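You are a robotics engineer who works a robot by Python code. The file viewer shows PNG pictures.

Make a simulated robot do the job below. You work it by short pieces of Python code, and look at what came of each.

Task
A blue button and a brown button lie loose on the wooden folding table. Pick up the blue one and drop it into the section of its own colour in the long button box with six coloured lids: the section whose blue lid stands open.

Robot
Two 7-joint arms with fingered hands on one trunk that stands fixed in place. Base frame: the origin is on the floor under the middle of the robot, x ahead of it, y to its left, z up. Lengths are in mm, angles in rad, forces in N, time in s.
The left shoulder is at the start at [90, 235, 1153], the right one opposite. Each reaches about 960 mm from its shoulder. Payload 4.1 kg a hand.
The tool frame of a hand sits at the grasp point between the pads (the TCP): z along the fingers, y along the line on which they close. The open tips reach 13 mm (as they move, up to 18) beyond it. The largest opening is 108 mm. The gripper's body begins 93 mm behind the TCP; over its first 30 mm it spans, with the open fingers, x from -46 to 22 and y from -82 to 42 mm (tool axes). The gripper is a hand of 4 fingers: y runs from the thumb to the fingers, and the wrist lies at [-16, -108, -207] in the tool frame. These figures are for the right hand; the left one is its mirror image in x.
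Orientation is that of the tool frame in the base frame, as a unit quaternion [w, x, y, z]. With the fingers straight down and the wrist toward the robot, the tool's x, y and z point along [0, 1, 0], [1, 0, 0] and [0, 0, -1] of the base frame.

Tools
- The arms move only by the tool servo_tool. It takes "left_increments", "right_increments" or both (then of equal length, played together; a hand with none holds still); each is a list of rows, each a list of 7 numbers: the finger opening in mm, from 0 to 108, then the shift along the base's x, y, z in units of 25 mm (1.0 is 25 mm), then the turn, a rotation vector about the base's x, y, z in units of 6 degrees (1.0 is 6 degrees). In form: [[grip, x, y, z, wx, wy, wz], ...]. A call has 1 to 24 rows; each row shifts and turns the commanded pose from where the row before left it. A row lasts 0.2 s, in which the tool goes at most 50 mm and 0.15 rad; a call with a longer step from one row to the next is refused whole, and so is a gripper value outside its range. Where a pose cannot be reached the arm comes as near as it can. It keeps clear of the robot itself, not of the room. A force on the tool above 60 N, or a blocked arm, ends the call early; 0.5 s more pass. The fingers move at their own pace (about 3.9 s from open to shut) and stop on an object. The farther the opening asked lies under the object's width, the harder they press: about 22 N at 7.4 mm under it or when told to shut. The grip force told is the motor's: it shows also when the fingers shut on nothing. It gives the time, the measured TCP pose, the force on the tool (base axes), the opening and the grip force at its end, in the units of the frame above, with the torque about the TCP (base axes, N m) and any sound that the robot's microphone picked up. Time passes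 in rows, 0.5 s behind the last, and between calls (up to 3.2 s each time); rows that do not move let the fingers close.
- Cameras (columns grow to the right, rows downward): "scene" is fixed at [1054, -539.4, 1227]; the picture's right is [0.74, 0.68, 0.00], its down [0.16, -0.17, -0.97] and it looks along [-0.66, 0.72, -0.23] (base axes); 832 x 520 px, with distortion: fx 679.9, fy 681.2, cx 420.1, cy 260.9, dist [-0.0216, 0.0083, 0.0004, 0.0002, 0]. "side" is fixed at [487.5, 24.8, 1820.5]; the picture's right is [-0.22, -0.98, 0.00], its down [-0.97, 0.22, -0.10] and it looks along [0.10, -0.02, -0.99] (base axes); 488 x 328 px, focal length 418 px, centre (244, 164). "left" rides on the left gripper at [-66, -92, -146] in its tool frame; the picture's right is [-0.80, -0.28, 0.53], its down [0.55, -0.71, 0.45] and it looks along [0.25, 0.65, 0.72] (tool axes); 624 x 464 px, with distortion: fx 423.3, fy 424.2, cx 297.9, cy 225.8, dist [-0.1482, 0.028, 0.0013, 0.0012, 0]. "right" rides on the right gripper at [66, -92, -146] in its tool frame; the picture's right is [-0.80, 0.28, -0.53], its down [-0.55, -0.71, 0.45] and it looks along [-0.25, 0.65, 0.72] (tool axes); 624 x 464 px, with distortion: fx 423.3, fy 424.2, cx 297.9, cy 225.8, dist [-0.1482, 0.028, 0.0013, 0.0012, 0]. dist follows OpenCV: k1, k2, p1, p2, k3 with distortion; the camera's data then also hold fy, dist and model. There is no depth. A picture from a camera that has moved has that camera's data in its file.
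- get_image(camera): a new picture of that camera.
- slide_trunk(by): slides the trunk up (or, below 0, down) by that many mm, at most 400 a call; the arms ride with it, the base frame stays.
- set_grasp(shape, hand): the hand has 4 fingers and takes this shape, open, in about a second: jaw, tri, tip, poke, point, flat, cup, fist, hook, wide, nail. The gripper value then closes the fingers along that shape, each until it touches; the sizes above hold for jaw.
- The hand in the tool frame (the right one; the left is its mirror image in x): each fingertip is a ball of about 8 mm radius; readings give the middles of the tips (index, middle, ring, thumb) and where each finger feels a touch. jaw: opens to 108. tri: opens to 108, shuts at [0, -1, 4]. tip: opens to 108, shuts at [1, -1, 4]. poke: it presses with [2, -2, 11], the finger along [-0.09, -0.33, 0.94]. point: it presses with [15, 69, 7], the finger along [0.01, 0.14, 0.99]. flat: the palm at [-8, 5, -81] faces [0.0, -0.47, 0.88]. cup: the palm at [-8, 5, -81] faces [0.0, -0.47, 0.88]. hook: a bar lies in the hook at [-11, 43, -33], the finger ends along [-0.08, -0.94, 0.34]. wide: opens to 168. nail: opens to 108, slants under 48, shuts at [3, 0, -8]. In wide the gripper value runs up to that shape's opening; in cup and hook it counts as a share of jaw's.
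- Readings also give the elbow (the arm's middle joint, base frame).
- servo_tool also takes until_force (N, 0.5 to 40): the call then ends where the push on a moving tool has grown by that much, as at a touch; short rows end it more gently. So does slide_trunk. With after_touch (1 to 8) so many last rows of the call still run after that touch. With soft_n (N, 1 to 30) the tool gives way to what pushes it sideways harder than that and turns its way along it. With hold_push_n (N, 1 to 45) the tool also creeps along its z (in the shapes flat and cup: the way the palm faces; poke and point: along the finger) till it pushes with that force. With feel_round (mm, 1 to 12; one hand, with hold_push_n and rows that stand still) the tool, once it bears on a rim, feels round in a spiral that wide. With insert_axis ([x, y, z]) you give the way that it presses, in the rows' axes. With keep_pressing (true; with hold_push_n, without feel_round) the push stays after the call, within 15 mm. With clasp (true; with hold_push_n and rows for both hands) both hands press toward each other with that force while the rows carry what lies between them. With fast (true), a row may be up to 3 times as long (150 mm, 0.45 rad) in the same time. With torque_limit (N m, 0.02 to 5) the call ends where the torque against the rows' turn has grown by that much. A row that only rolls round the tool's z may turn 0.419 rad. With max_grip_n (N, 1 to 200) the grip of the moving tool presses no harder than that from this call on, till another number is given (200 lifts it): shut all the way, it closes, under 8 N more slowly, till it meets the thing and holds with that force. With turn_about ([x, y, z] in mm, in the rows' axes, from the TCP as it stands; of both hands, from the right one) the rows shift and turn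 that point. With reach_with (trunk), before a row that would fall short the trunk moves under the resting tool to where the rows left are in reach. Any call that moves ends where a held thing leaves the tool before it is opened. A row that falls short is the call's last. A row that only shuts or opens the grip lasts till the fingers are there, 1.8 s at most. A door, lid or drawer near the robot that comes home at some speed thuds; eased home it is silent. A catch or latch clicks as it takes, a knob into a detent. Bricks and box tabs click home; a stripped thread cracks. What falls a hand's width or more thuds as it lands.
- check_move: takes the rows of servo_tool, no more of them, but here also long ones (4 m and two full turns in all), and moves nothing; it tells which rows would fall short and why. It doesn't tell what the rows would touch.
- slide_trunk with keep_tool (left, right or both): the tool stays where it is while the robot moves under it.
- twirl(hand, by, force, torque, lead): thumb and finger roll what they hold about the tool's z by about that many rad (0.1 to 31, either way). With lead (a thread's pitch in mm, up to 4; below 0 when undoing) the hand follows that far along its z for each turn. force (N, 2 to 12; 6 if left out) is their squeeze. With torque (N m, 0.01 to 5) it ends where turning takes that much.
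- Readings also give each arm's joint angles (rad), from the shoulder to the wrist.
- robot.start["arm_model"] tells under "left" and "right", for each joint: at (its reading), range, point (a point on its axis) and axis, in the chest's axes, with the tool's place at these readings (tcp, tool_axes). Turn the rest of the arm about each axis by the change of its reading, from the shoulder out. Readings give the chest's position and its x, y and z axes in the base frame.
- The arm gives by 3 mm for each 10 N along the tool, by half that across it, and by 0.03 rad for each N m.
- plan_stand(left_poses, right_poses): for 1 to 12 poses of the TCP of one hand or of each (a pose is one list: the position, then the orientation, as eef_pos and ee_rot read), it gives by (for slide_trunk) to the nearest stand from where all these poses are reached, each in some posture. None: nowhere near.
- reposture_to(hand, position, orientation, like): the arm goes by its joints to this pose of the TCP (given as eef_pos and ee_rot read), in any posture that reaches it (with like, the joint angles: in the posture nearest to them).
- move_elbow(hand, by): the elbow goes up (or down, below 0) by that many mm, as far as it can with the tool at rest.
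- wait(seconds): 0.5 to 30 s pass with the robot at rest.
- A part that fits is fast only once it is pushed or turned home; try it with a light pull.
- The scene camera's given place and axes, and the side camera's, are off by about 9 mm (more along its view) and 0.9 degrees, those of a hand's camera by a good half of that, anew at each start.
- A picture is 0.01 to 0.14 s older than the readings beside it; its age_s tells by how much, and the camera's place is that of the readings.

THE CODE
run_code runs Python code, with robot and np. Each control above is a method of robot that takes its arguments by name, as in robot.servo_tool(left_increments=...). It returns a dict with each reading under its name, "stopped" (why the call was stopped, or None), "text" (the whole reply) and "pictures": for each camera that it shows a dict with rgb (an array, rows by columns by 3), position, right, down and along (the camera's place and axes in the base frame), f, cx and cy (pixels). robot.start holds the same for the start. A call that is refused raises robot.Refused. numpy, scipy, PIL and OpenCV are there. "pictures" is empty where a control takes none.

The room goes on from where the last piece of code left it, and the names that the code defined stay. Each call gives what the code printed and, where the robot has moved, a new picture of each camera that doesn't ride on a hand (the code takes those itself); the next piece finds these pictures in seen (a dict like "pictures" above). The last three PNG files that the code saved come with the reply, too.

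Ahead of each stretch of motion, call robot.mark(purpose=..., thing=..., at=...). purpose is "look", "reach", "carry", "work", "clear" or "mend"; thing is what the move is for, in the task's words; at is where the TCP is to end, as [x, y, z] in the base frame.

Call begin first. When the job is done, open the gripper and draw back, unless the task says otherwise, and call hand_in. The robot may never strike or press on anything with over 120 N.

Request:
begin()

```text
The code runs in /workdir/runs/start0.
clock: 0.0
left_eef_pos: [644.6, 245.2, 1126.8]
left_ee_rot: [-0.001, 0.707, 0.707, 0.0]
left_contact_force: [0.7, 0.4, 0.6]
left_ft_torque: [-0.01, -0.02, 0.0]
left_finger_gap: 107.7
left_grip_force: 0.0
left_shape: jaw
left_fingertips: [[-8.8, 60.7, 3.3], [10.2, 62.2, 4.5], [28.3, 61.5, -0.1], [6.5, -60.9, 2.3]]
left_joint angles: [1.152, 0.995, -0.511, 2.059, 1.101, -1.843, 1.023]
left_elbow: [379.3, 485.6, 1127.0]
right_eef_pos: [625.4, -250.8, 1135.6]
right_ee_rot: [0.0, 0.707, 0.707, -0.001]
right_contact_force: [-0.6, -0.9, 0.0]
right_ft_torque: [-0.03, 0.0, 0.02]
right_finger_gap: 108.0
right_grip_force: 0.1
right_shape: jaw
right_fingertips: [[8.6, 60.9, 4.1], [-10.1, 62.5, 4.4], [-27.9, 62.2, 0.1], [-6.7, -60.4, 2.2]]
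right_joint angles: [1.166, 1.063, -0.522, 2.114, 1.166, -1.826, 1.066]
right_elbow: [367.5, -502.7, 1145.3]
trunk travel left (down, up): [-647.0, 293.0]
chest position: [4.2, -0.4, 1140.1]
chest axes: [[1.0, -0.0002, -0.0043], [0.0002, 1.0, 0.0001], [0.0043, -0.0001, 1.0]]
at 0 s; pictures: scene, side
```

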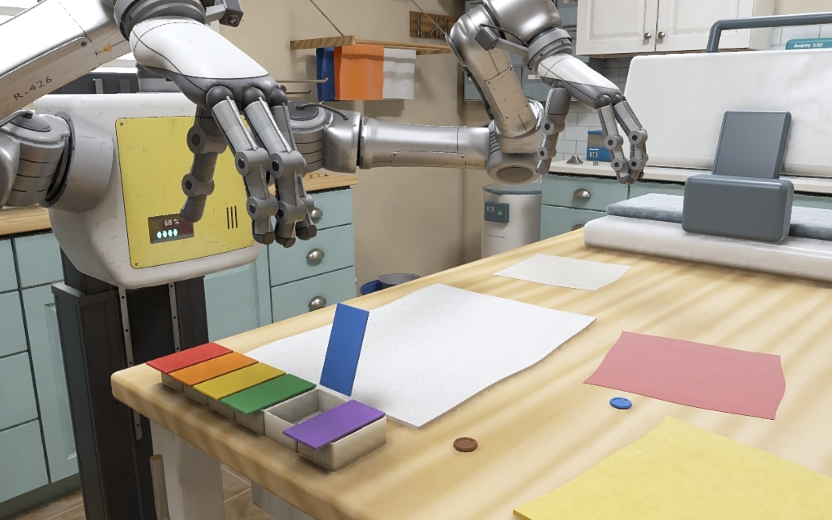

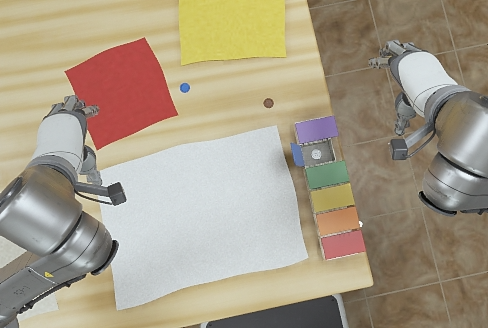

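```python
import cv2, json
from PIL import Image
print(robot.start.keys())
print(robot.start['arm_model'])
P={}
for c in ['scene','side','left','right']:
    r=robot.get_image(camera=c)
    p=r['pictures'][c]; P[c]=p
    print(c,{k:v for k,v in p.items() if k!='rgb'})
def big(rgb,name,box=None,s=3):
    im=Image.fromarray(np.asarray(rgb).astype('uint8'))
    if box: im=im.crop(box)
    im=im.resize((im.width*s,im.height*s),Image.BICUBIC); im.save(name)
big(P['side']['rgb'],'side.png',(150,50,400,290),5)
big(P['scene']['rgb'],'scene.png',(100,270,680,520),3)
Image.fromarray(np.hstack([P['left']['rgb'],P['right']['rgb']])).save('hands.png')
```

```text
dict_keys(['stopped', 'text', 'clock', 'left_eef_pos', 'left_ee_rot', 'left_contact_force', 'left_ft_torque', 'left_finger_gap', 'left_grip_force', 'left_shape', 'left_fingertips', 'left_joint angles', 'left_elbow', 'right_eef_pos', 'right_ee_rot', 'right_contact_force', 'right_ft_torque', 'right_finger_gap', 'right_grip_force', 'right_shape', 'right_fingertips', 'right_joint angles', 'right_elbow', 'trunk travel left (down, up)', 'chest position', 'chest axes', 'pictures', 'arm_model'])
{'left': {'at': [1.15174, 0.99536, -0.51138, 2.05896, 1.1013, -1.84324, 1.02276], 'range': [[-1.15192, 2.96706], [-0.40143, 2.56563], [-2.56563, 2.56563], [0.03491, 2.51327], [-2.86234, 2.86234], [-2.00713, 2.00713], [-3.00197, 3.00197]], 'point': [[65.1, 165.7, 0.6], [84.9, 235.5, 13.0], [165.5, 316.4, 0.8], [373.7, 487.6, -10.9], [427.6, 412.2, 48.7], [524.5, 261.7, 199.0], [558.0, 261.7, 155.3]], 'axis': [[0.0013, -0.9554, -0.2955], [0.4032, -0.2699, 0.8744], [-0.7019, -0.7043, 0.1062], [0.3148, -0.4405, -0.8407], [-0.2351, 0.822, -0.5188], [-0.6777, -0.5212, -0.5187], [-0.6078, -0.0001, 0.7941]], 'slides': [False, False, False, False, False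, False, False], 'tcp': [634.3, 245.5, -7.1], 'tool_axes': [[-0.0004, 1.0, -0.0001], [1.0, 0.0004, 0.0075], [0.0075, -0.0001, -1.0]]}, 'right': {'at': [1.16501, 1.06291, -0.52273, 2.11412, 1.16658, -1.82579, 1.0657], 'range': [[-1.15192, 2.96706], [-0.40143, 2.56563], [-2.56563, 2.56563], [0.03491, 2.51327], [-2.86234, 2.86234], [-2.00713, 2.00713], [-3.00197, 3.00197]], 'point': [[65.1, -165.6, 0.6], [85.0, -235.3, 13.3], [161.3, -320.8, 5.8], [360.1, -503.3, 4.8], [411.8, -425.1, 62.9], [506.2, -266.6, 206.4], [539.6, -266.6, 162.7]], 'axis': [[-0.0013, -0.9553, 0.2956], [-0.3909, -0.2716, -0.8795], [0.6644, -0.7445, -0.0654], [-0.3568, -0.3929, 0.8475], [0.2186, 0.8469, 0.4847], [0.6946, -0.4839, 0.5323], [0.608, -0.0005, -0.7939]], 'slides': [False, False, False, False, False, False, False], 'tcp': [616.0, -250.5, 0.3], 'tool_axes': [[0.0003, 1.0, -0.0004], [1.0, -0.0003, 0.0078], [0.0078, -0.0004, -1.0]]}}
scene {'position': array([1054. , -539.4, 1227. ]), 'right': array([0.7373, 0.6756, 0.    ]), 'down': array([ 0.1559, -0.1701, -0.973 ]), 'along': array([-0.6574,  0.7174, -0.2307]), 'f': 679.9, 'cx': 420.1, 'cy': 260.9, 'fy': 681.2, 'dist': array([-0.0216,  0.0083,  0.0004,  0.0002,  0.    ]), 'model': 'radial', 'age_s': 0.078}
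side {'position': array([ 487.5,   24.8, 1820.5]), 'right': array([-0.2196, -0.9756,  0.    ]), 'down': array([-0.9704,  0.2185, -0.1028]), 'along': array([ 0.1003, -0.0226, -0.9947]), 'f': 418.4, 'cx': 244.0, 'cy': 164.0, 'age_s': 0.093}
left {'position': array([ 551. ,  181.1, 1274.2]), 'right': array([-0.2838, -0.7984, -0.531 ]), 'down': array([-0.7079,  0.548 , -0.4457]), 'along': array([ 0.6468,  0.2495, -0.7207]), 'f': 423.3, 'cx': 297.9, 'cy': 225.8, 'fy': 424.2, 'dist': array([-0.1482,  0.028 ,  0.0013,  0.0012,  0.    ]), 'model': 'radial', 'age_s': 0.085}
right {'position': array([ 534.9, -185. , 1281.8]), 'right': array([ 0.282 , -0.7985,  0.5319]), 'down': array([-0.7069, -0.5477, -0.4476]), 'along': array([ 0.6487, -0.2498, -0.7189]), 'f': 423.3, 'cx': 297.9, 'cy': 225.8, 'fy': 424.2, 'dist': array([-0.1482,  0.028 ,  0.0013,  0.0012,  0.    ]), 'model': 'radial', 'age_s': 0.102}
at 0 s; pictures: side.png, scene.png, hands.png
```

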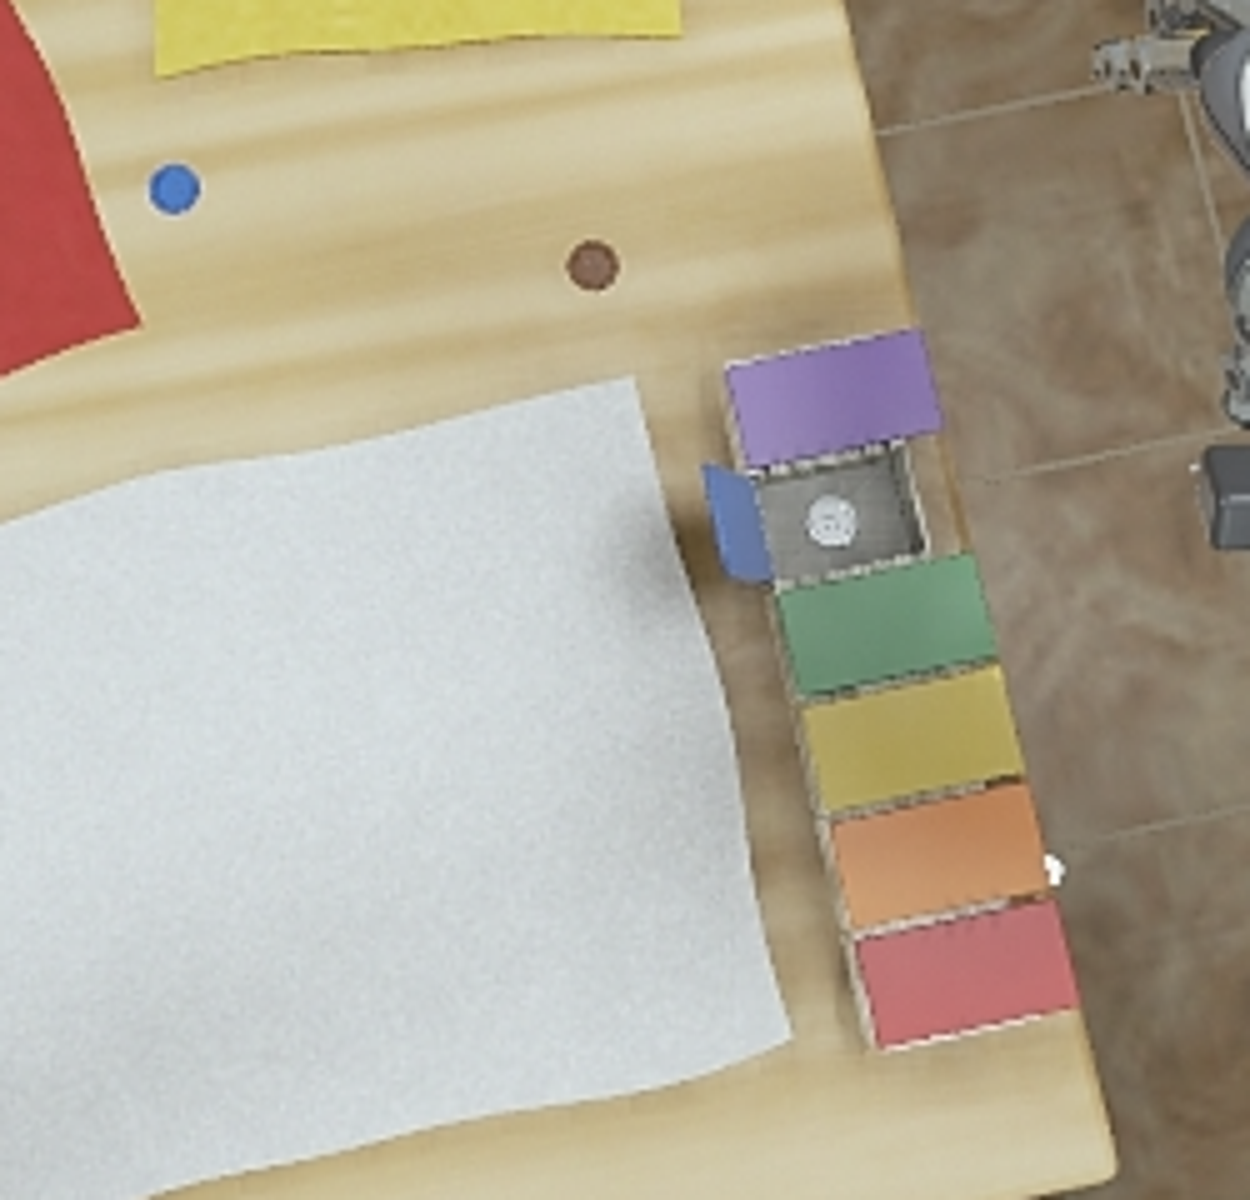

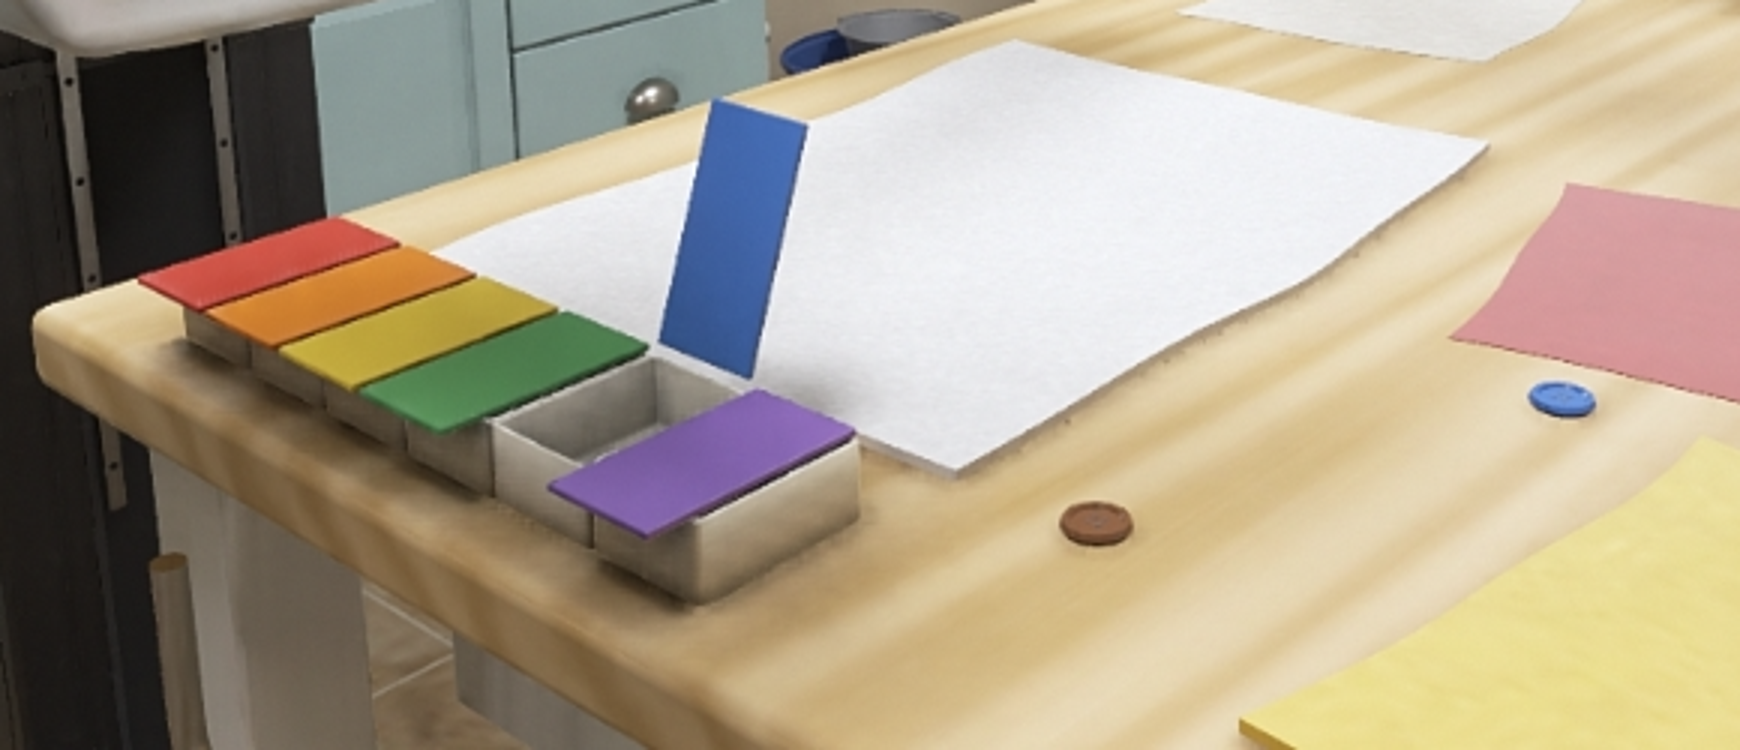

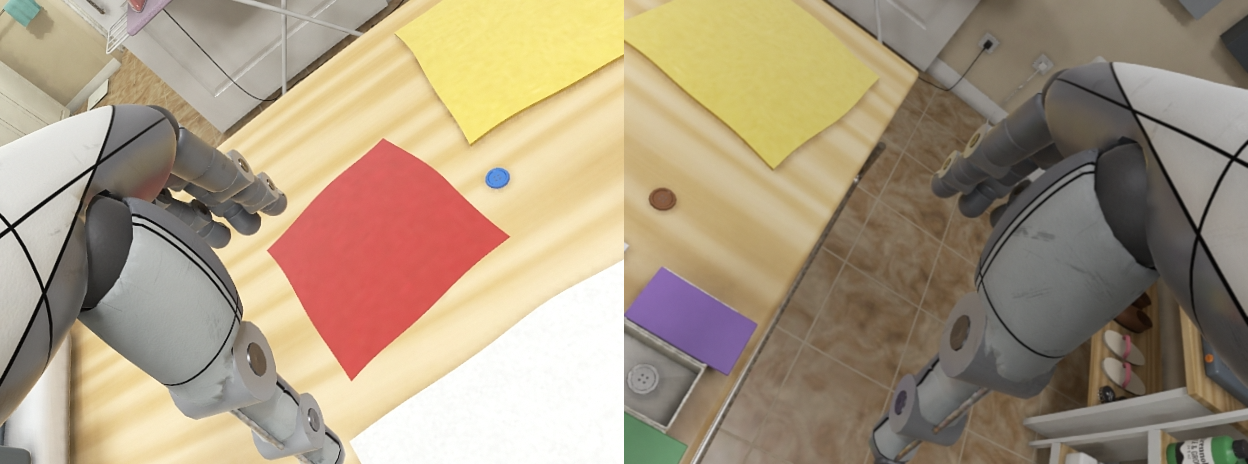

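```python
def ray(p,u,v):
    K=np.array([[p['f'],0,p['cx']],[0,p.get('fy',p['f']),p['cy']],[0,0,1]])
    d=np.array(p.get('dist',np.zeros(5)),float)
    x,y=cv2.undistortPoints(np.array([[[u,v]]],float),K,d)[0,0]
    r=np.array(p['right'])*x+np.array(p['down'])*y+np.array(p['along'])
    return np.array(p['position'],float),r/np.linalg.norm(r)
def proj(p,X):
    X=np.atleast_2d(np.array(X,float))-p['position']
    c=np.stack([X@p['right'],X@p['down'],X@p['along']],1)
    K=np.array([[p['f'],0,p['cx']],[0,p.get('fy',p['f']),p['cy']],[0,0,1]])
    d=np.array(p.get('dist',np.zeros(5)),float)
    return cv2.projectPoints(c,np.zeros(3),np.zeros(3),K,d)[0][:,0]
def tri(obs):
    A=np.zeros((3,3));b=np.zeros(3);R=[]
    for p,u,v in obs:
        o,d=ray(p,u,v);M=np.eye(3)-np.outer(d,d);A+=M;b+=M@o;R.append((o,M))
    X=np.linalg.solve(A,b)
    return X.round(1),[round(float(np.linalg.norm(M@(X-o))),1) for o,M in R]
def onz(p,u,v,z):
    o,d=ray(p,u,v);return (o+d*(z-o[2])/d[2]).round(1)
def blob(p,u,v,r=20,kind='blue'):
    a=np.asarray(p['rgb']).astype(float); u=int(u);v=int(v)
    u0=max(u-r,0);v0=max(v-r,0)
    s=a[v0:v+r,u0:u+r]
    m=(s[...,2]-s[...,0]>20) if kind=='blue' else (s[...,1]<125)
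    ys,xs=np.nonzero(m)
    return xs.mean()+u0,ys.mean()+v0,np.ptp(xs)+1,np.ptp(ys)+1,m.sum()
bs=blob(P['scene'],621,403);bd=blob(P['side'],185,88,10);bl=blob(P['left'],497,178)
print(bs,bd,bl)
print('blue',tri([(P['scene'],*bs[:2]),(P['side'],*bd[:2]),(P['left'],*bl[:2])]))
print(tri([(P['scene'],*bs[:2]),(P['side'],*bd[:2])]),tri([(P['scene'],*bs[:2]),(P['left'],*bl[:2])]),tri([(P['side'],*bd[:2]),(P['left'],*bl[:2])]))
ns=blob(P['scene'],465,444,20,'b');nd=blob(P['side'],268,103,10,'b');nr=blob(P['right'],38,199,20,'b')
print(ns,nd,nr)
print('brown',tri([(P['scene'],*ns[:2]),(P['side'],*nd[:2]),(P['right'],*nr[:2])]))
S=lambda x,y:(P['scene'],100+(x+.5)/3-.5,270+(y+.5)/3-.5)
D=lambda x,y:(P['side'],150+(x+.5)/5-.5,50+(y+.5)/5-.5)
for n,o in dict(redc=[S(1452,339),D(141,323),(P['left'],509,236)],white=[S(957,471),D(634,376)],
  purpFR=[S(645,535),D(920,329),(P['right'],132,323)],purpFL=[S(855,430),D(728,368),(P['right'],38,267)],purpNR=[S(551,485),D(943,428),(P['right'],104,374)],purpNL=[S(759,390),D(750,467),(P['right'],2,316)],
  lidtopF=[S(807,125),D(706,464)],lidtopN=[S(714,99),D(729,575)],cornerNR=[S(494,420),D(930,557)],greenFR=[S(441,430),D(972,555),(P['right'],63,445)],greenFL=[S(648,347),D(778,594)],
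  redNR=[S(138,278),D(1080,1005)],redNL=[S(342,216),D(877,1046)]).items():
    print(n,tri(o))
```

```text
(np.float64(620.3668341708543), np.float64(402.26633165829145), np.int64(22), np.int64(12), np.int64(199)) (np.float64(184.34567901234567), np.float64(87.45679012345678), np.int64(10), np.int64(10), np.int64(81)) (np.float64(497.0651629072682), np.float64(177.6967418546366), np.int64(25), np.int64(21), np.int64(399))
blue (array([770.3,  96.9, 919.7]), [9.9, 2.9, 9.0])
(array([767.9,  92.4, 919.7]), [5.6, 5.6]) (array([768.4,  98.8, 919.3]), [9.3, 9.3]) (array([777.9,  99. , 913.4]), [4.2, 4.2])
(np.float64(465.0173611111111), np.float64(444.4548611111111), np.int64(25), np.int64(15), np.int64(288)) (np.float64(268.1025641025641), np.float64(102.7051282051282), np.int64(11), np.int64(10), np.int64(78)) (np.float64(38.269076305220885), np.float64(199.03413654618475), np.int64(28), np.int64(23), np.int64(498))
brown (array([702.4, -81.4, 920.2]), [9.5, 5.6, 10.5])
redc (array([714.7, 122. , 917.6]), [11.4, 2.9, 9.1])
white (array([644.1, -87.3, 916. ]), [4.6, 4.6])
purpFR (array([ 642. , -207.9,  943.8]), [9.6, 7.1, 12.6])
purpFL (array([ 641.4, -124.3,  946.4]), [9.8, 6.1, 11.5])
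purpNR (array([ 598.4, -208.2,  942.5]), [9.2, 7.4, 12.0])
purpNL (array([ 598. , -124.6,  944.9]), [10.0, 6.5, 11.1])
lidtopF (array([ 585. ,  -94.7, 1022.9]), [5.7, 5.7])
lidtopN (array([ 540.5,  -94.7, 1022.5]), [7.2, 7.2])
cornerNR (array([ 537.2, -191.1,  935.3]), [5.0, 5.0])
greenFR (array([ 543. , -208.1,  940.2]), [10.3, 7.7, 12.6])
greenFL (array([ 534.9, -124.3,  938.5]), [6.2, 6.2])
redNR (array([ 339.7, -210.3,  934.9]), [8.5, 8.5])
redNL (array([ 341.5, -123.4,  937.2]), [9.1, 9.1])
at 0 s; pictures: none, as the robot has not moved
```

```python
from scipy.spatial.transform import Rotation as Rot
def Rq(q): return Rot.from_quat([q[1],q[2],q[3],q[0]])
def tips(r,h): return Rq(r[h+'_ee_rot']).apply(np.array(r[h+'_fingertips']))+np.array(r[h+'_eef_pos'])
def over(p,pts,box,s,name=None,rad=8):
    im=Image.fromarray(np.asarray(p['rgb']).astype('uint8')).crop(box)
    im=np.array(im.resize((im.width*s,im.height*s),Image.BICUBIC))
    for X in pts:
        u,v=proj(p,X)[0]; d=(np.array(X)-p['position'])@p['along']
        c=(int(round((u-box[0]+.5)*s)),int(round((v-box[1]+.5)*s)))
        cv2.circle(im,c,max(1,int(rad*p['f']/d*s)),(255,0,0),1);cv2.circle(im,c,1,(255,0,0),-1)
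    if name: Image.fromarray(im).save(name)
    return im
r0=robot.start
T=np.vstack([tips(r0,'left'),tips(r0,'right')]);print(T.round(1))
Image.fromarray(np.hstack([over(P['scene'],T,(170,150,330,270),6),over(P['scene'],T,(520,100,660,220),6)])).save('a.png')
Image.fromarray(np.hstack([over(P['side'],T,(40,80,140,210),7),over(P['side'],T,(355,25,455,155),7)])).save('b.png')
Image.fromarray(np.hstack([over(P['left'],T[:4],(130,120,430,464),3),over(P['right'],T[4:],(0,120,400,464),3)])).save('c.png')
```

```text
[[ 705.3  236.4 1123.4]
 [ 706.8  255.4 1122.2]
 [ 706.1  273.5 1126.9]
 [ 583.7  251.7 1124.6]
 [ 686.3 -242.2 1131.4]
 [ 687.9 -260.9 1131.1]
 [ 687.6 -278.7 1135.5]
 [ 565.  -257.5 1133.5]]
at 0 s; pictures: a.png, b.png
```

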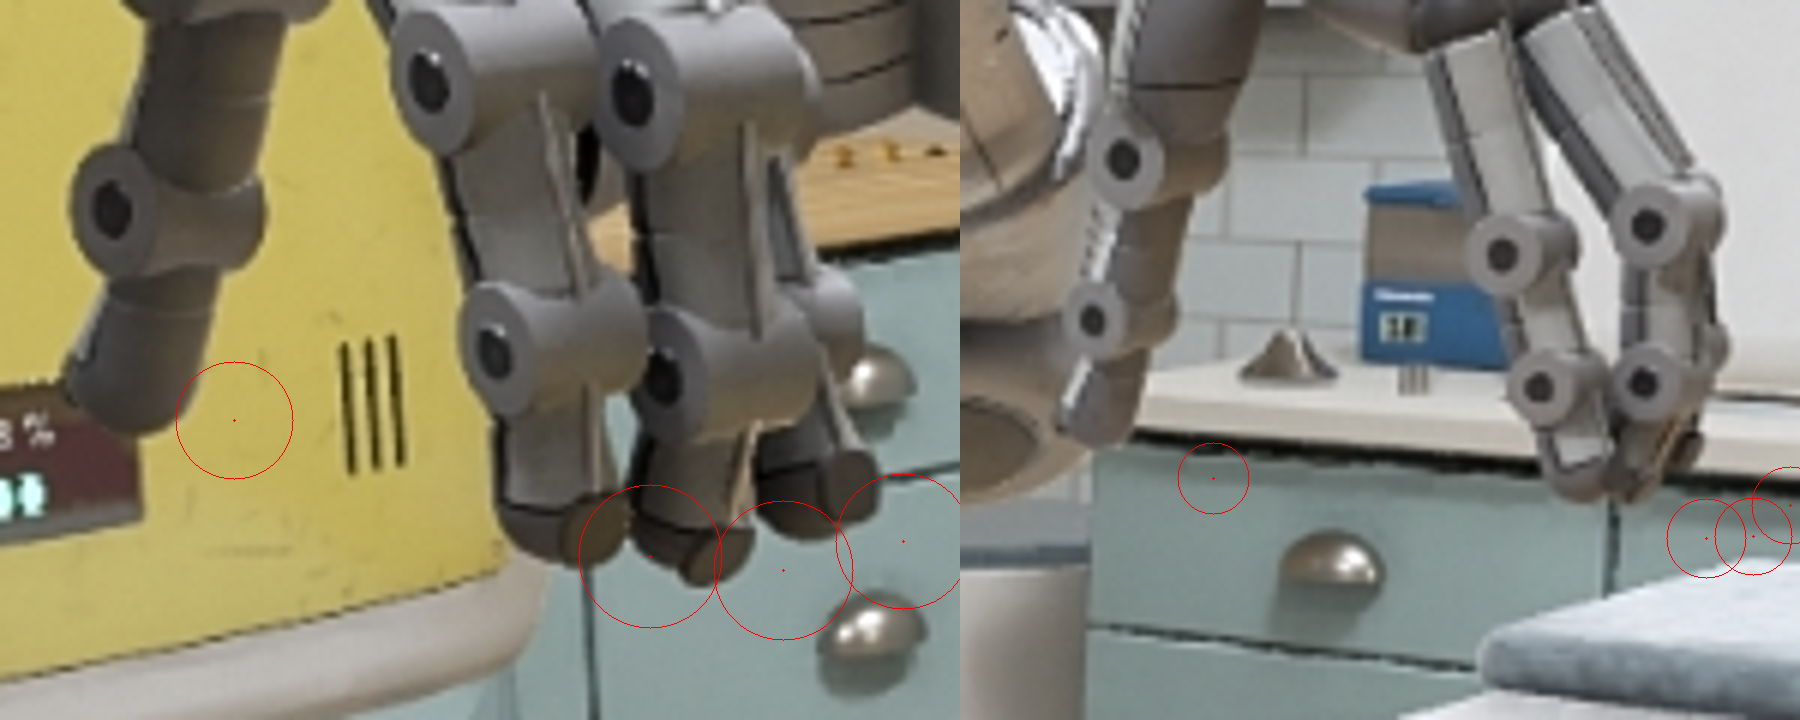

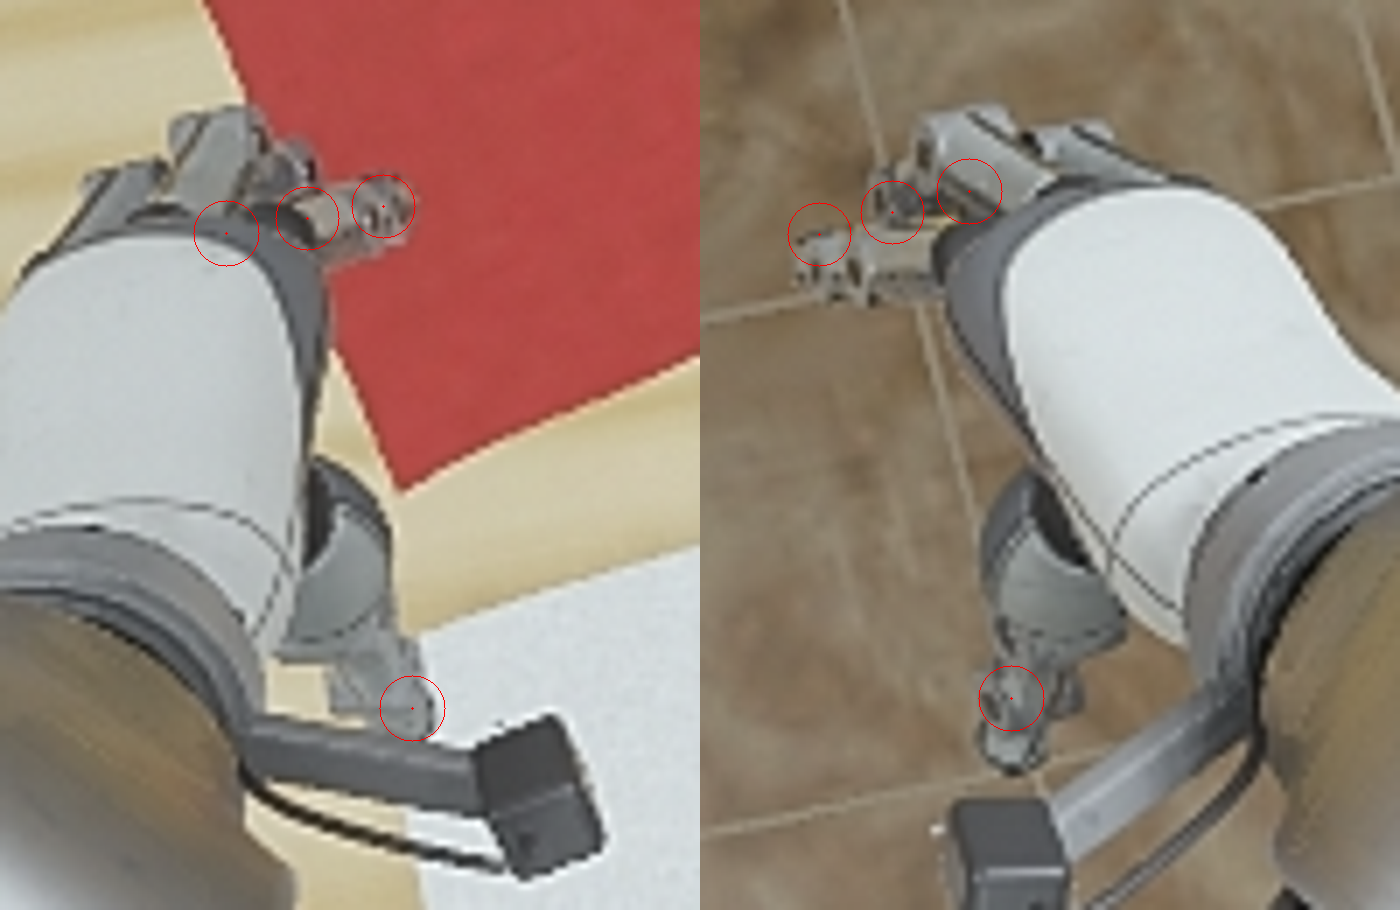

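```python
over(P['left'],T[:4],(0,0,624,464),3,'c.png');over(P['right'],T[4:],(0,0,400,464),3,'d.png');
```

```text
at 0 s; pictures: c.png, d.png
```

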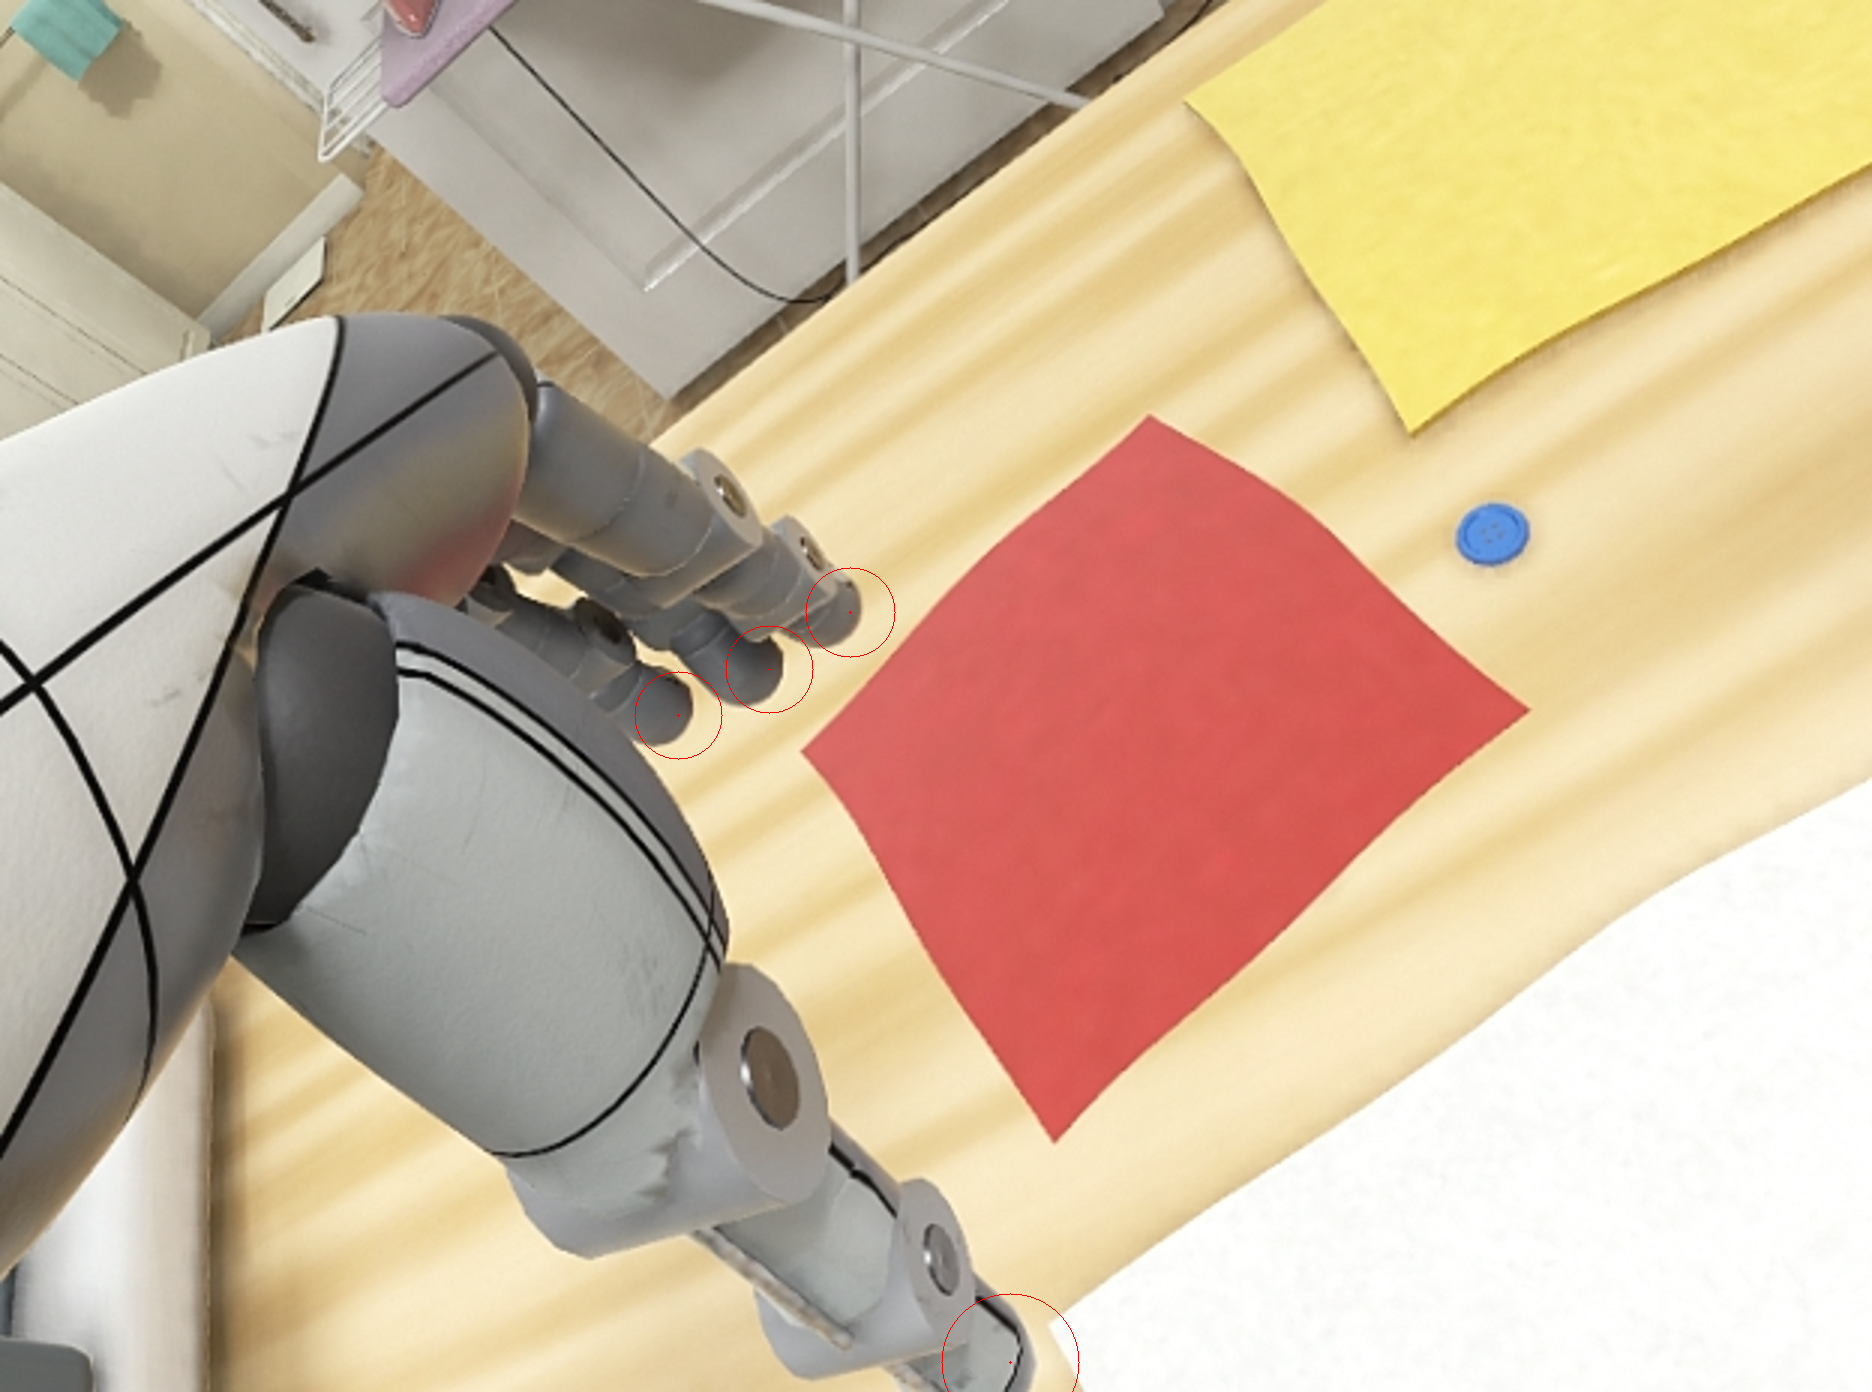

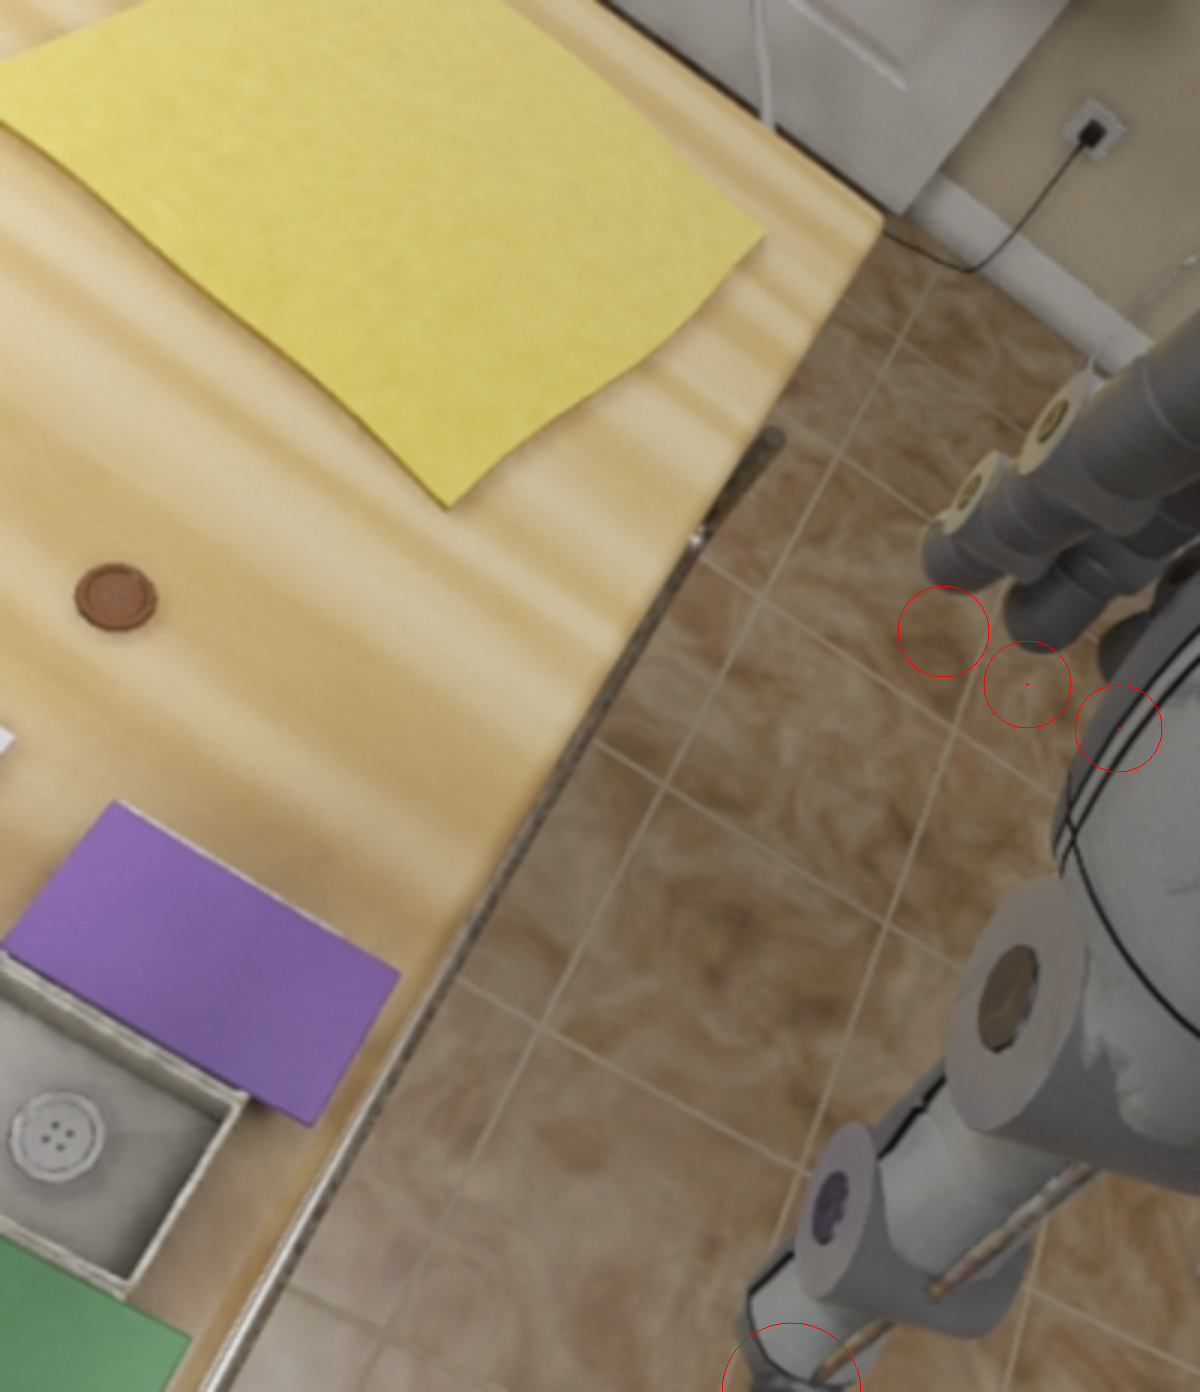

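```python
from scipy.optimize import least_squares
def Z(c,x,y,x0,y0,s,p=None,sig=0.8): return (c,P[c] if p is None else p,x0+(x+.5)/s-.5,y0+(y+.5)/s-.5,sig)
S=lambda x,y:Z('scene',x,y,100,270,3); D=lambda x,y:Z('side',x,y,150,50,5,sig=.6)
L=lambda x,y:Z('left',x,y,0,0,3); R_=lambda x,y:Z('right',x,y,0,0,3)
O=lambda c,b,p=None,s=.4:(c,P[c] if p is None else p,b[0],b[1],s)
obs=dict(blue=[O('scene',bs),O('side',bd),O('left',bl)],brown=[O('scene',ns),O('side',nd),O('right',nr)],
 red1=[S(1452,339),D(141,323),L(1530,710)],red2=[S(1567,184),O('side',(98,149),s=1),L(1055,1142)],
 red3=[O('scene',(780,355),s=1),O('side',(65,71),s=1),L(801,751)],red4=[O('scene',(775,419),s=1),O('side',(145,37.5),s=1),L(1150,414)],
 yel1=[S(1701,436),D(157,76),L(1411,433)],yel2=[S(1240,718),D(681,35),R_(447,506)],
 white=[S(957,471),D(634,376),R_(14,738)],
 purpFR=[S(645,533),D(920,329),R_(400,972)],purpFL=[S(855,430),D(728,368),R_(115,800)],purpNR=[S(551,485),D(943,428),R_(312,1127)],purpNL=[S(759,390),D(750,467)],
 lidtopF=[S(807,125),D(706,464)],lidtopN=[S(714,99),D(729,575)],cornerNR=[S(494,420),D(930,557),R_(126,1296)],cornerFR=[D(905,443),R_(248,1097)],
 greenFR=[S(441,428),D(972,555),R_(191,1337)],greenFL=[S(648,346),D(778,594)],wbtn=[D(831,521),R_(57,1136)],
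 redNR=[S(138,278),D(1080,1005)],redNL=[S(342,216),D(877,1046)])
known=[(T[0],Z('left',826,610,0,0,3,sig=3)),(T[1],Z('left',745,668,0,0,3,sig=3)),(T[2],Z('left',657,710,0,0,3,sig=3)),
 (T[4],Z('right',958,555,0,0,3,sig=3)),(T[5],Z('right',1042,614,0,0,3,sig=3)),(T[6],Z('right',1135,657,0,0,3,sig=4)),
 (T[7],Z('scene',135,378,170,150,6,sig=2.5)),(T[6],Z('scene',555,508,170,150,6,sig=2.5)),(T[5],Z('scene',690,522,170,150,6,sig=2.5)),(T[4],Z('scene',810,485,170,150,6,sig=2.5)),
 (T[3],Z('scene',1098-960,415,520,100,6,sig=2)),(T[0],Z('scene',1578-960,468,520,100,6,sig=2)),
 (T[7],Z('side',1010-700,745,355,25,7,sig=1.5)),(T[4],Z('side',820-700,268,355,25,7,sig=1.5)),(T[3],Z('side',415,712,40,80,7,sig=1.5)),(T[0],Z('side',392,208,40,80,7,sig=1.5))]
cams=['scene','side','left','right']
def corr(p,e):
    M=np.stack([p['right'],p['down'],p['along']],1)
    M2=M@Rot.from_rotvec(e[3:]).as_matrix()
    q=dict(p);q['position']=p['position']+M@e[:3];q['right'],q['down'],q['along']=M2.T
    return q
planes=[(['blue','brown'],.5),(['red1','red2','red3','red4'],.6),(['yel1','yel2'],.7),(['purpFR','purpFL','purpNR','purpNL','greenFR','greenFL','redNR','redNL'],.6),(['blue','red1','yel1','white'],1.5)]
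zfix=[]
def BA(verbose=True):
    global E,X
    names=list(obs)
    x0=np.concatenate([np.zeros(24)]+[tri([(p,u,v) for c,p,u,v,s in obs[n]])[0] for n in names])
    def f(x,det=False):
        E={c:x[6*i:6*i+6] for i,c in enumerate(cams)};X={n:x[24+3*i:27+3*i] for i,n in enumerate(names)}
        r=[]
        for c in cams:
            k=1 if c in('scene','side') else .6
            r+=list(E[c][:3]/(np.array([6,6,9])*k))+list(E[c][3:]/(.012*k))
        for n in names:
            for c,p,u,v,s in obs[n]:
                e=(proj(corr(p,E[c]),X[n])[0]-[u,v]);r+=list(e/s)
                if det and np.abs(e/s).max()>2: print(' res',n,c,e.round(1))
        for Xk,(c,p,u,v,s) in known:
            e=proj(corr(p,E[c]),Xk)[0]-[u,v];r+=list(e/s)
            if det and np.abs(e/s).max()>1.5: print(' res tip',c,e.round(1))
        for ns_,s in planes:
            z=np.array([X[n][2] for n in ns_]);r+=list((z-z.mean())/s)
        for n,z,s in zfix: r.append((X[n][2]-z)/s)
        return (E,X) if det else np.array(r)
    sol=least_squares(f,x0,x_scale='jac',loss='soft_l1',f_scale=2)
    E,X=f(sol.x,True)
    C=np.linalg.inv(sol.jac.T@sol.jac)
    print('cost',sol.cost,'sd blue',np.sqrt(np.diag(C))[24:27].round(1))
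    for c in cams: print(c,E[c][:3].round(1),np.degrees(E[c][3:]).round(2))
    for n in names: print(n,X[n].round(1))
BA()
def qz(deg):
    q=(Rot.from_euler('z',deg,degrees=True)*Rq([0,.70711,.70711,0])).as_quat();return [q[3],*q[:3]]
for a in (0,15,30):
    d=(np.array([772,97,935])-np.array(r0['right_eef_pos']))/25
    print(a,robot.check_move(right_increments=[[33,d[0],d[1],d[2]+3,0,0,a/6],[33,0,0,-3.4,0,0,0]])['text'])
```

```text
cost 19.349399983373573 sd blue [1.3 1.3 1.5]
scene [  3.5   2.8 -11.5] [-0.54  1.13  0.79]
side [-0.6 -2.5 -3. ] [ 0.2   0.1  -0.88]
left [3.3 0.2 0.7] [-0.12  0.18  0.17]
right [-2.4 10.6  2.9] [-0.42 -0.04  0.13]
blue [782.9  97.5 903.8]
brown [709.8 -80.3 903.3]
red1 [725.4 123.2 902.1]
red2 [683.4 313.8 902. ]
red3 [876.3 355.3 902.1]
red4 [918.9 164.  902.1]
yel1 [834.2  95.2 906. ]
yel2 [ 804.9 -141.6  906.3]
white [656.3 -86.2 905.6]
purpFR [ 646.6 -209.7  932.3]
purpFL [ 647.1 -123.9  932.2]
purpNR [ 601.6 -209.5  932. ]
purpNL [ 602.6 -124.   932.2]
lidtopF [ 597.   -93.4 1015.2]
lidtopN [ 551.8  -93.4 1015.2]
cornerNR [ 548.4 -191.7  929.4]
cornerFR [ 600.  -192.5  931.8]
greenFR [ 546.3 -209.2  932.3]
greenFL [ 546.6 -124.2  932. ]
wbtn [ 574.  -157.6  909.7]
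redNR [ 351.2 -210.3  932.1]
redNL [ 352.3 -122.7  932.2]
0 every row is in reach
right fingertips at the last pose, as now bent (base frame): [[832.0, 106.0, 921.0], [833.0, 87.0, 921.0], [833.0, 69.0, 925.0], [710.0, 90.0, 923.0]]
15 every row is in reach
right fingertips at the last pose, as now bent (base frame): [[828.0, 122.0, 921.0], [834.0, 104.0, 921.0], [838.0, 86.0, 925.0], [714.0, 75.0, 923.0]]
30 every row is in reach
right fingertips at the last pose, as now bent (base frame): [[820.0, 136.0, 921.0], [830.0, 120.0, 921.0], [839.0, 104.0, 925.0], [722.0, 61.0, 923.0]]
at 0 s; pictures: scene, side
```

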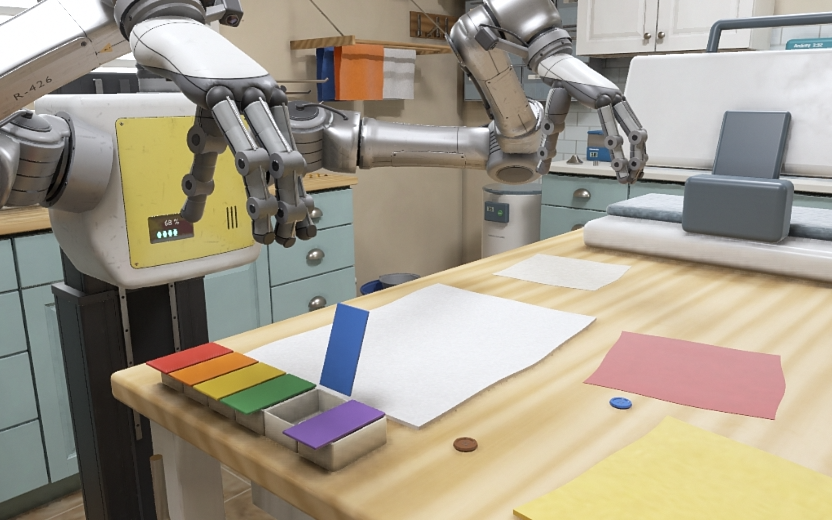

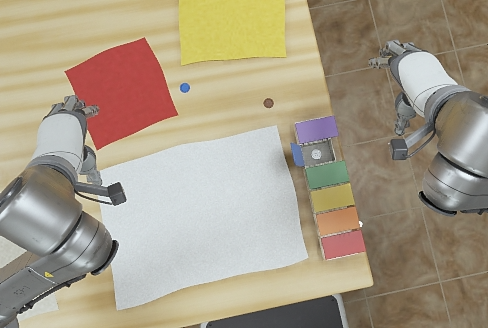

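```python
d=(np.array([783,97,910])-np.array(r0['right_eef_pos']))/25
cm=robot.check_move(right_increments=[[33,d[0],d[1],d[2]+3,0,0,2.5],[33,0,0,-3,0,0,0]])
print({k:v for k,v in cm.items() if k!='pictures'})
def fk(h,q,r=r0):
    m=robot.start['arm_model'][h];Rm=np.eye(3);t=np.zeros(3);pts=[];ax=[]
    for i in range(7):
        p=np.array(m['point'][i]);a=np.array(m['axis'][i]);a=a/np.linalg.norm(a)
        pts.append(Rm@p+t);ax.append(Rm@a)
        Ri=Rot.from_rotvec(a*(q[i]-m['at'][i])).as_matrix()
        t=t+Rm@(p-Ri@p);Rm=Rm@Ri
    C=np.array(r['chest axes']).T;c=np.array(r['chest position'])
    return C@(Rm@np.array(m['tcp'])+t)+c,C@Rm@np.array(m['tool_axes']).T,np.array(pts)@C.T+c,np.array(ax)@C.T
def sim(h,q,way,r=r0):
    q=np.array(q,float)
    for pos,yaw in way:
        Rt=Rq(qz(yaw)).as_matrix()
        for k in range(200):
            p,Rm,pts,ax=fk(h,q,r)
            e=np.r_[(np.array(pos)-p)/1000,Rot.from_matrix(Rt@Rm.T).as_rotvec()]
            J=np.vstack([np.cross(ax,(p-pts)/1000).T,ax.T])
            q+=np.linalg.pinv(J)@e*min(1,.01/(np.linalg.norm(e[:3])+1e-9))
        w=pts[5]-65.5*ax[5]*(1 if h=='right' else -1)
        print(h,pos,yaw,'q',q.round(2),'elbow',pts[3].round(),'fore',pts[4].round(),'wrist',w.round())
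    return q
for y in (0,15,30):
    sim('right',r0['right_joint angles'],[([783,97,975],y),([783,97,905],y),([783,97,975],y),([660,-165,1000],0),([574,-162,950],0)])
sim('left',r0['left_joint angles'],[([783,97,905],0),([574,-162,950],-20)])
```

```text
{'stopped': None, 'text': 'every row is in reach\nright fingertips at the last pose, as now bent (base frame): [[839.0, 122.0, 906.0], [845.0, 104.0, 906.0], [849.0, 86.0, 910.0], [725.0, 75.0, 908.0]]', 'every row is in reach': '', 'right fingertips at the last pose, as now bent (base frame)': [[839.0, 122.0, 906.0], [845.0, 104.0, 906.0], [849.0, 86.0, 910.0], [725.0, 75.0, 908.0]]}
right [783, 97, 975] 0 q [ 1.44  0.2  -1.05  1.14  0.75 -1.44  1.16] elbow [ 468. -181. 1107.] fore [ 538.  -97. 1115.] wrist [ 627.  107. 1146.]
right [783, 97, 905] 0 q [ 1.35  0.17 -1.11  1.11  0.68 -1.36  1.19] elbow [ 461. -182. 1069.] fore [ 533.  -99. 1065.] wrist [ 626.  105. 1075.]
right [783, 97, 975] 0 q [ 1.44  0.2  -1.05  1.14  0.75 -1.44  1.16] elbow [ 468. -181. 1107.] fore [ 538.  -97. 1115.] wrist [ 627.  107. 1146.]
right [660, -165, 1000] 0 q [ 1.08  0.86 -0.81  2.06  0.85 -1.67  1.18] elbow [ 395. -454. 1072.] fore [ 450. -363. 1101.] wrist [ 503. -157. 1170.]
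right [574, -162, 950] 0 q [ 0.92  0.9  -0.84  2.35  0.75 -1.75  1.35] elbow [ 361. -480. 1034.] fore [ 400. -379. 1058.] wrist [ 415. -164. 1119.]
right [783, 97, 975] 15 q [ 1.41  0.25 -1.01  1.18  0.81 -1.33  0.9 ] elbow [ 469. -202. 1101.] fore [ 541. -119. 1112.] wrist [ 633.   82. 1151.]
right [783, 97, 905] 15 q [ 1.32  0.22 -1.07  1.16  0.74 -1.24  0.92] elbow [ 462. -203. 1063.] fore [ 535. -120. 1062.] wrist [ 632.   81. 1081.]
right [783, 97, 975] 15 q [ 1.41  0.25 -1.01  1.18  0.81 -1.33  0.9 ] elbow [ 469. -202. 1101.] fore [ 541. -119. 1112.] wrist [ 633.   82. 1151.]
right [660, -165, 1000] 0 q [ 1.06  0.85 -0.79  2.06  0.84 -1.69  1.17] elbow [ 395. -451. 1066.] fore [ 451. -361. 1097.] wrist [ 504. -156. 1171.]
right [574, -162, 950] 0 q [ 0.91  0.89 -0.82  2.34  0.74 -1.76  1.33] elbow [ 361. -477. 1027.] fore [ 399. -377. 1053.] wrist [ 415. -163. 1119.]
right [783, 97, 975] 30 q [ 1.39  0.27 -0.96  1.18  0.93 -1.24  0.59] elbow [ 470. -214. 1099.] fore [ 545. -134. 1113.] wrist [ 645.   61. 1160.]
right [783, 97, 905] 30 q [ 1.3   0.24 -1.01  1.16  0.86 -1.15  0.6 ] elbow [ 462. -214. 1060.] fore [ 538. -135. 1062.] wrist [ 645.   61. 1090.]
right [783, 97, 975] 30 q [ 1.39  0.27 -0.96  1.18  0.93 -1.24  0.59] elbow [ 470. -214. 1099.] fore [ 545. -134. 1113.] wrist [ 645.   61. 1160.]
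right [660, -165, 1000] 0 q [ 1.05  0.83 -0.77  2.06  0.83 -1.71  1.16] elbow [ 395. -448. 1060.] fore [ 451. -359. 1093.] wrist [ 504. -155. 1171.]
right [574, -162, 950] 0 q [ 0.9   0.87 -0.8   2.34  0.73 -1.78  1.32] elbow [ 361. -474. 1020.] fore [ 399. -374. 1048.] wrist [ 415. -162. 1119.]
left [783, 97, 905] 0 q [ 1.11  0.54 -0.91  1.49  0.65 -1.41  1.02] elbow [ 436.  343. 1028.] fore [ 516.  267. 1036.] wrist [ 630.   79. 1078.]
left [574, -162, 950] -20 q [ 1.22  0.19 -1.04  1.84  0.62 -1.73  1.24] elbow [ 449.  203. 1023.] fore [ 461.   96. 1048.] wrist [ 424. -113. 1120.]
at 0 s; pictures: scene, side
```

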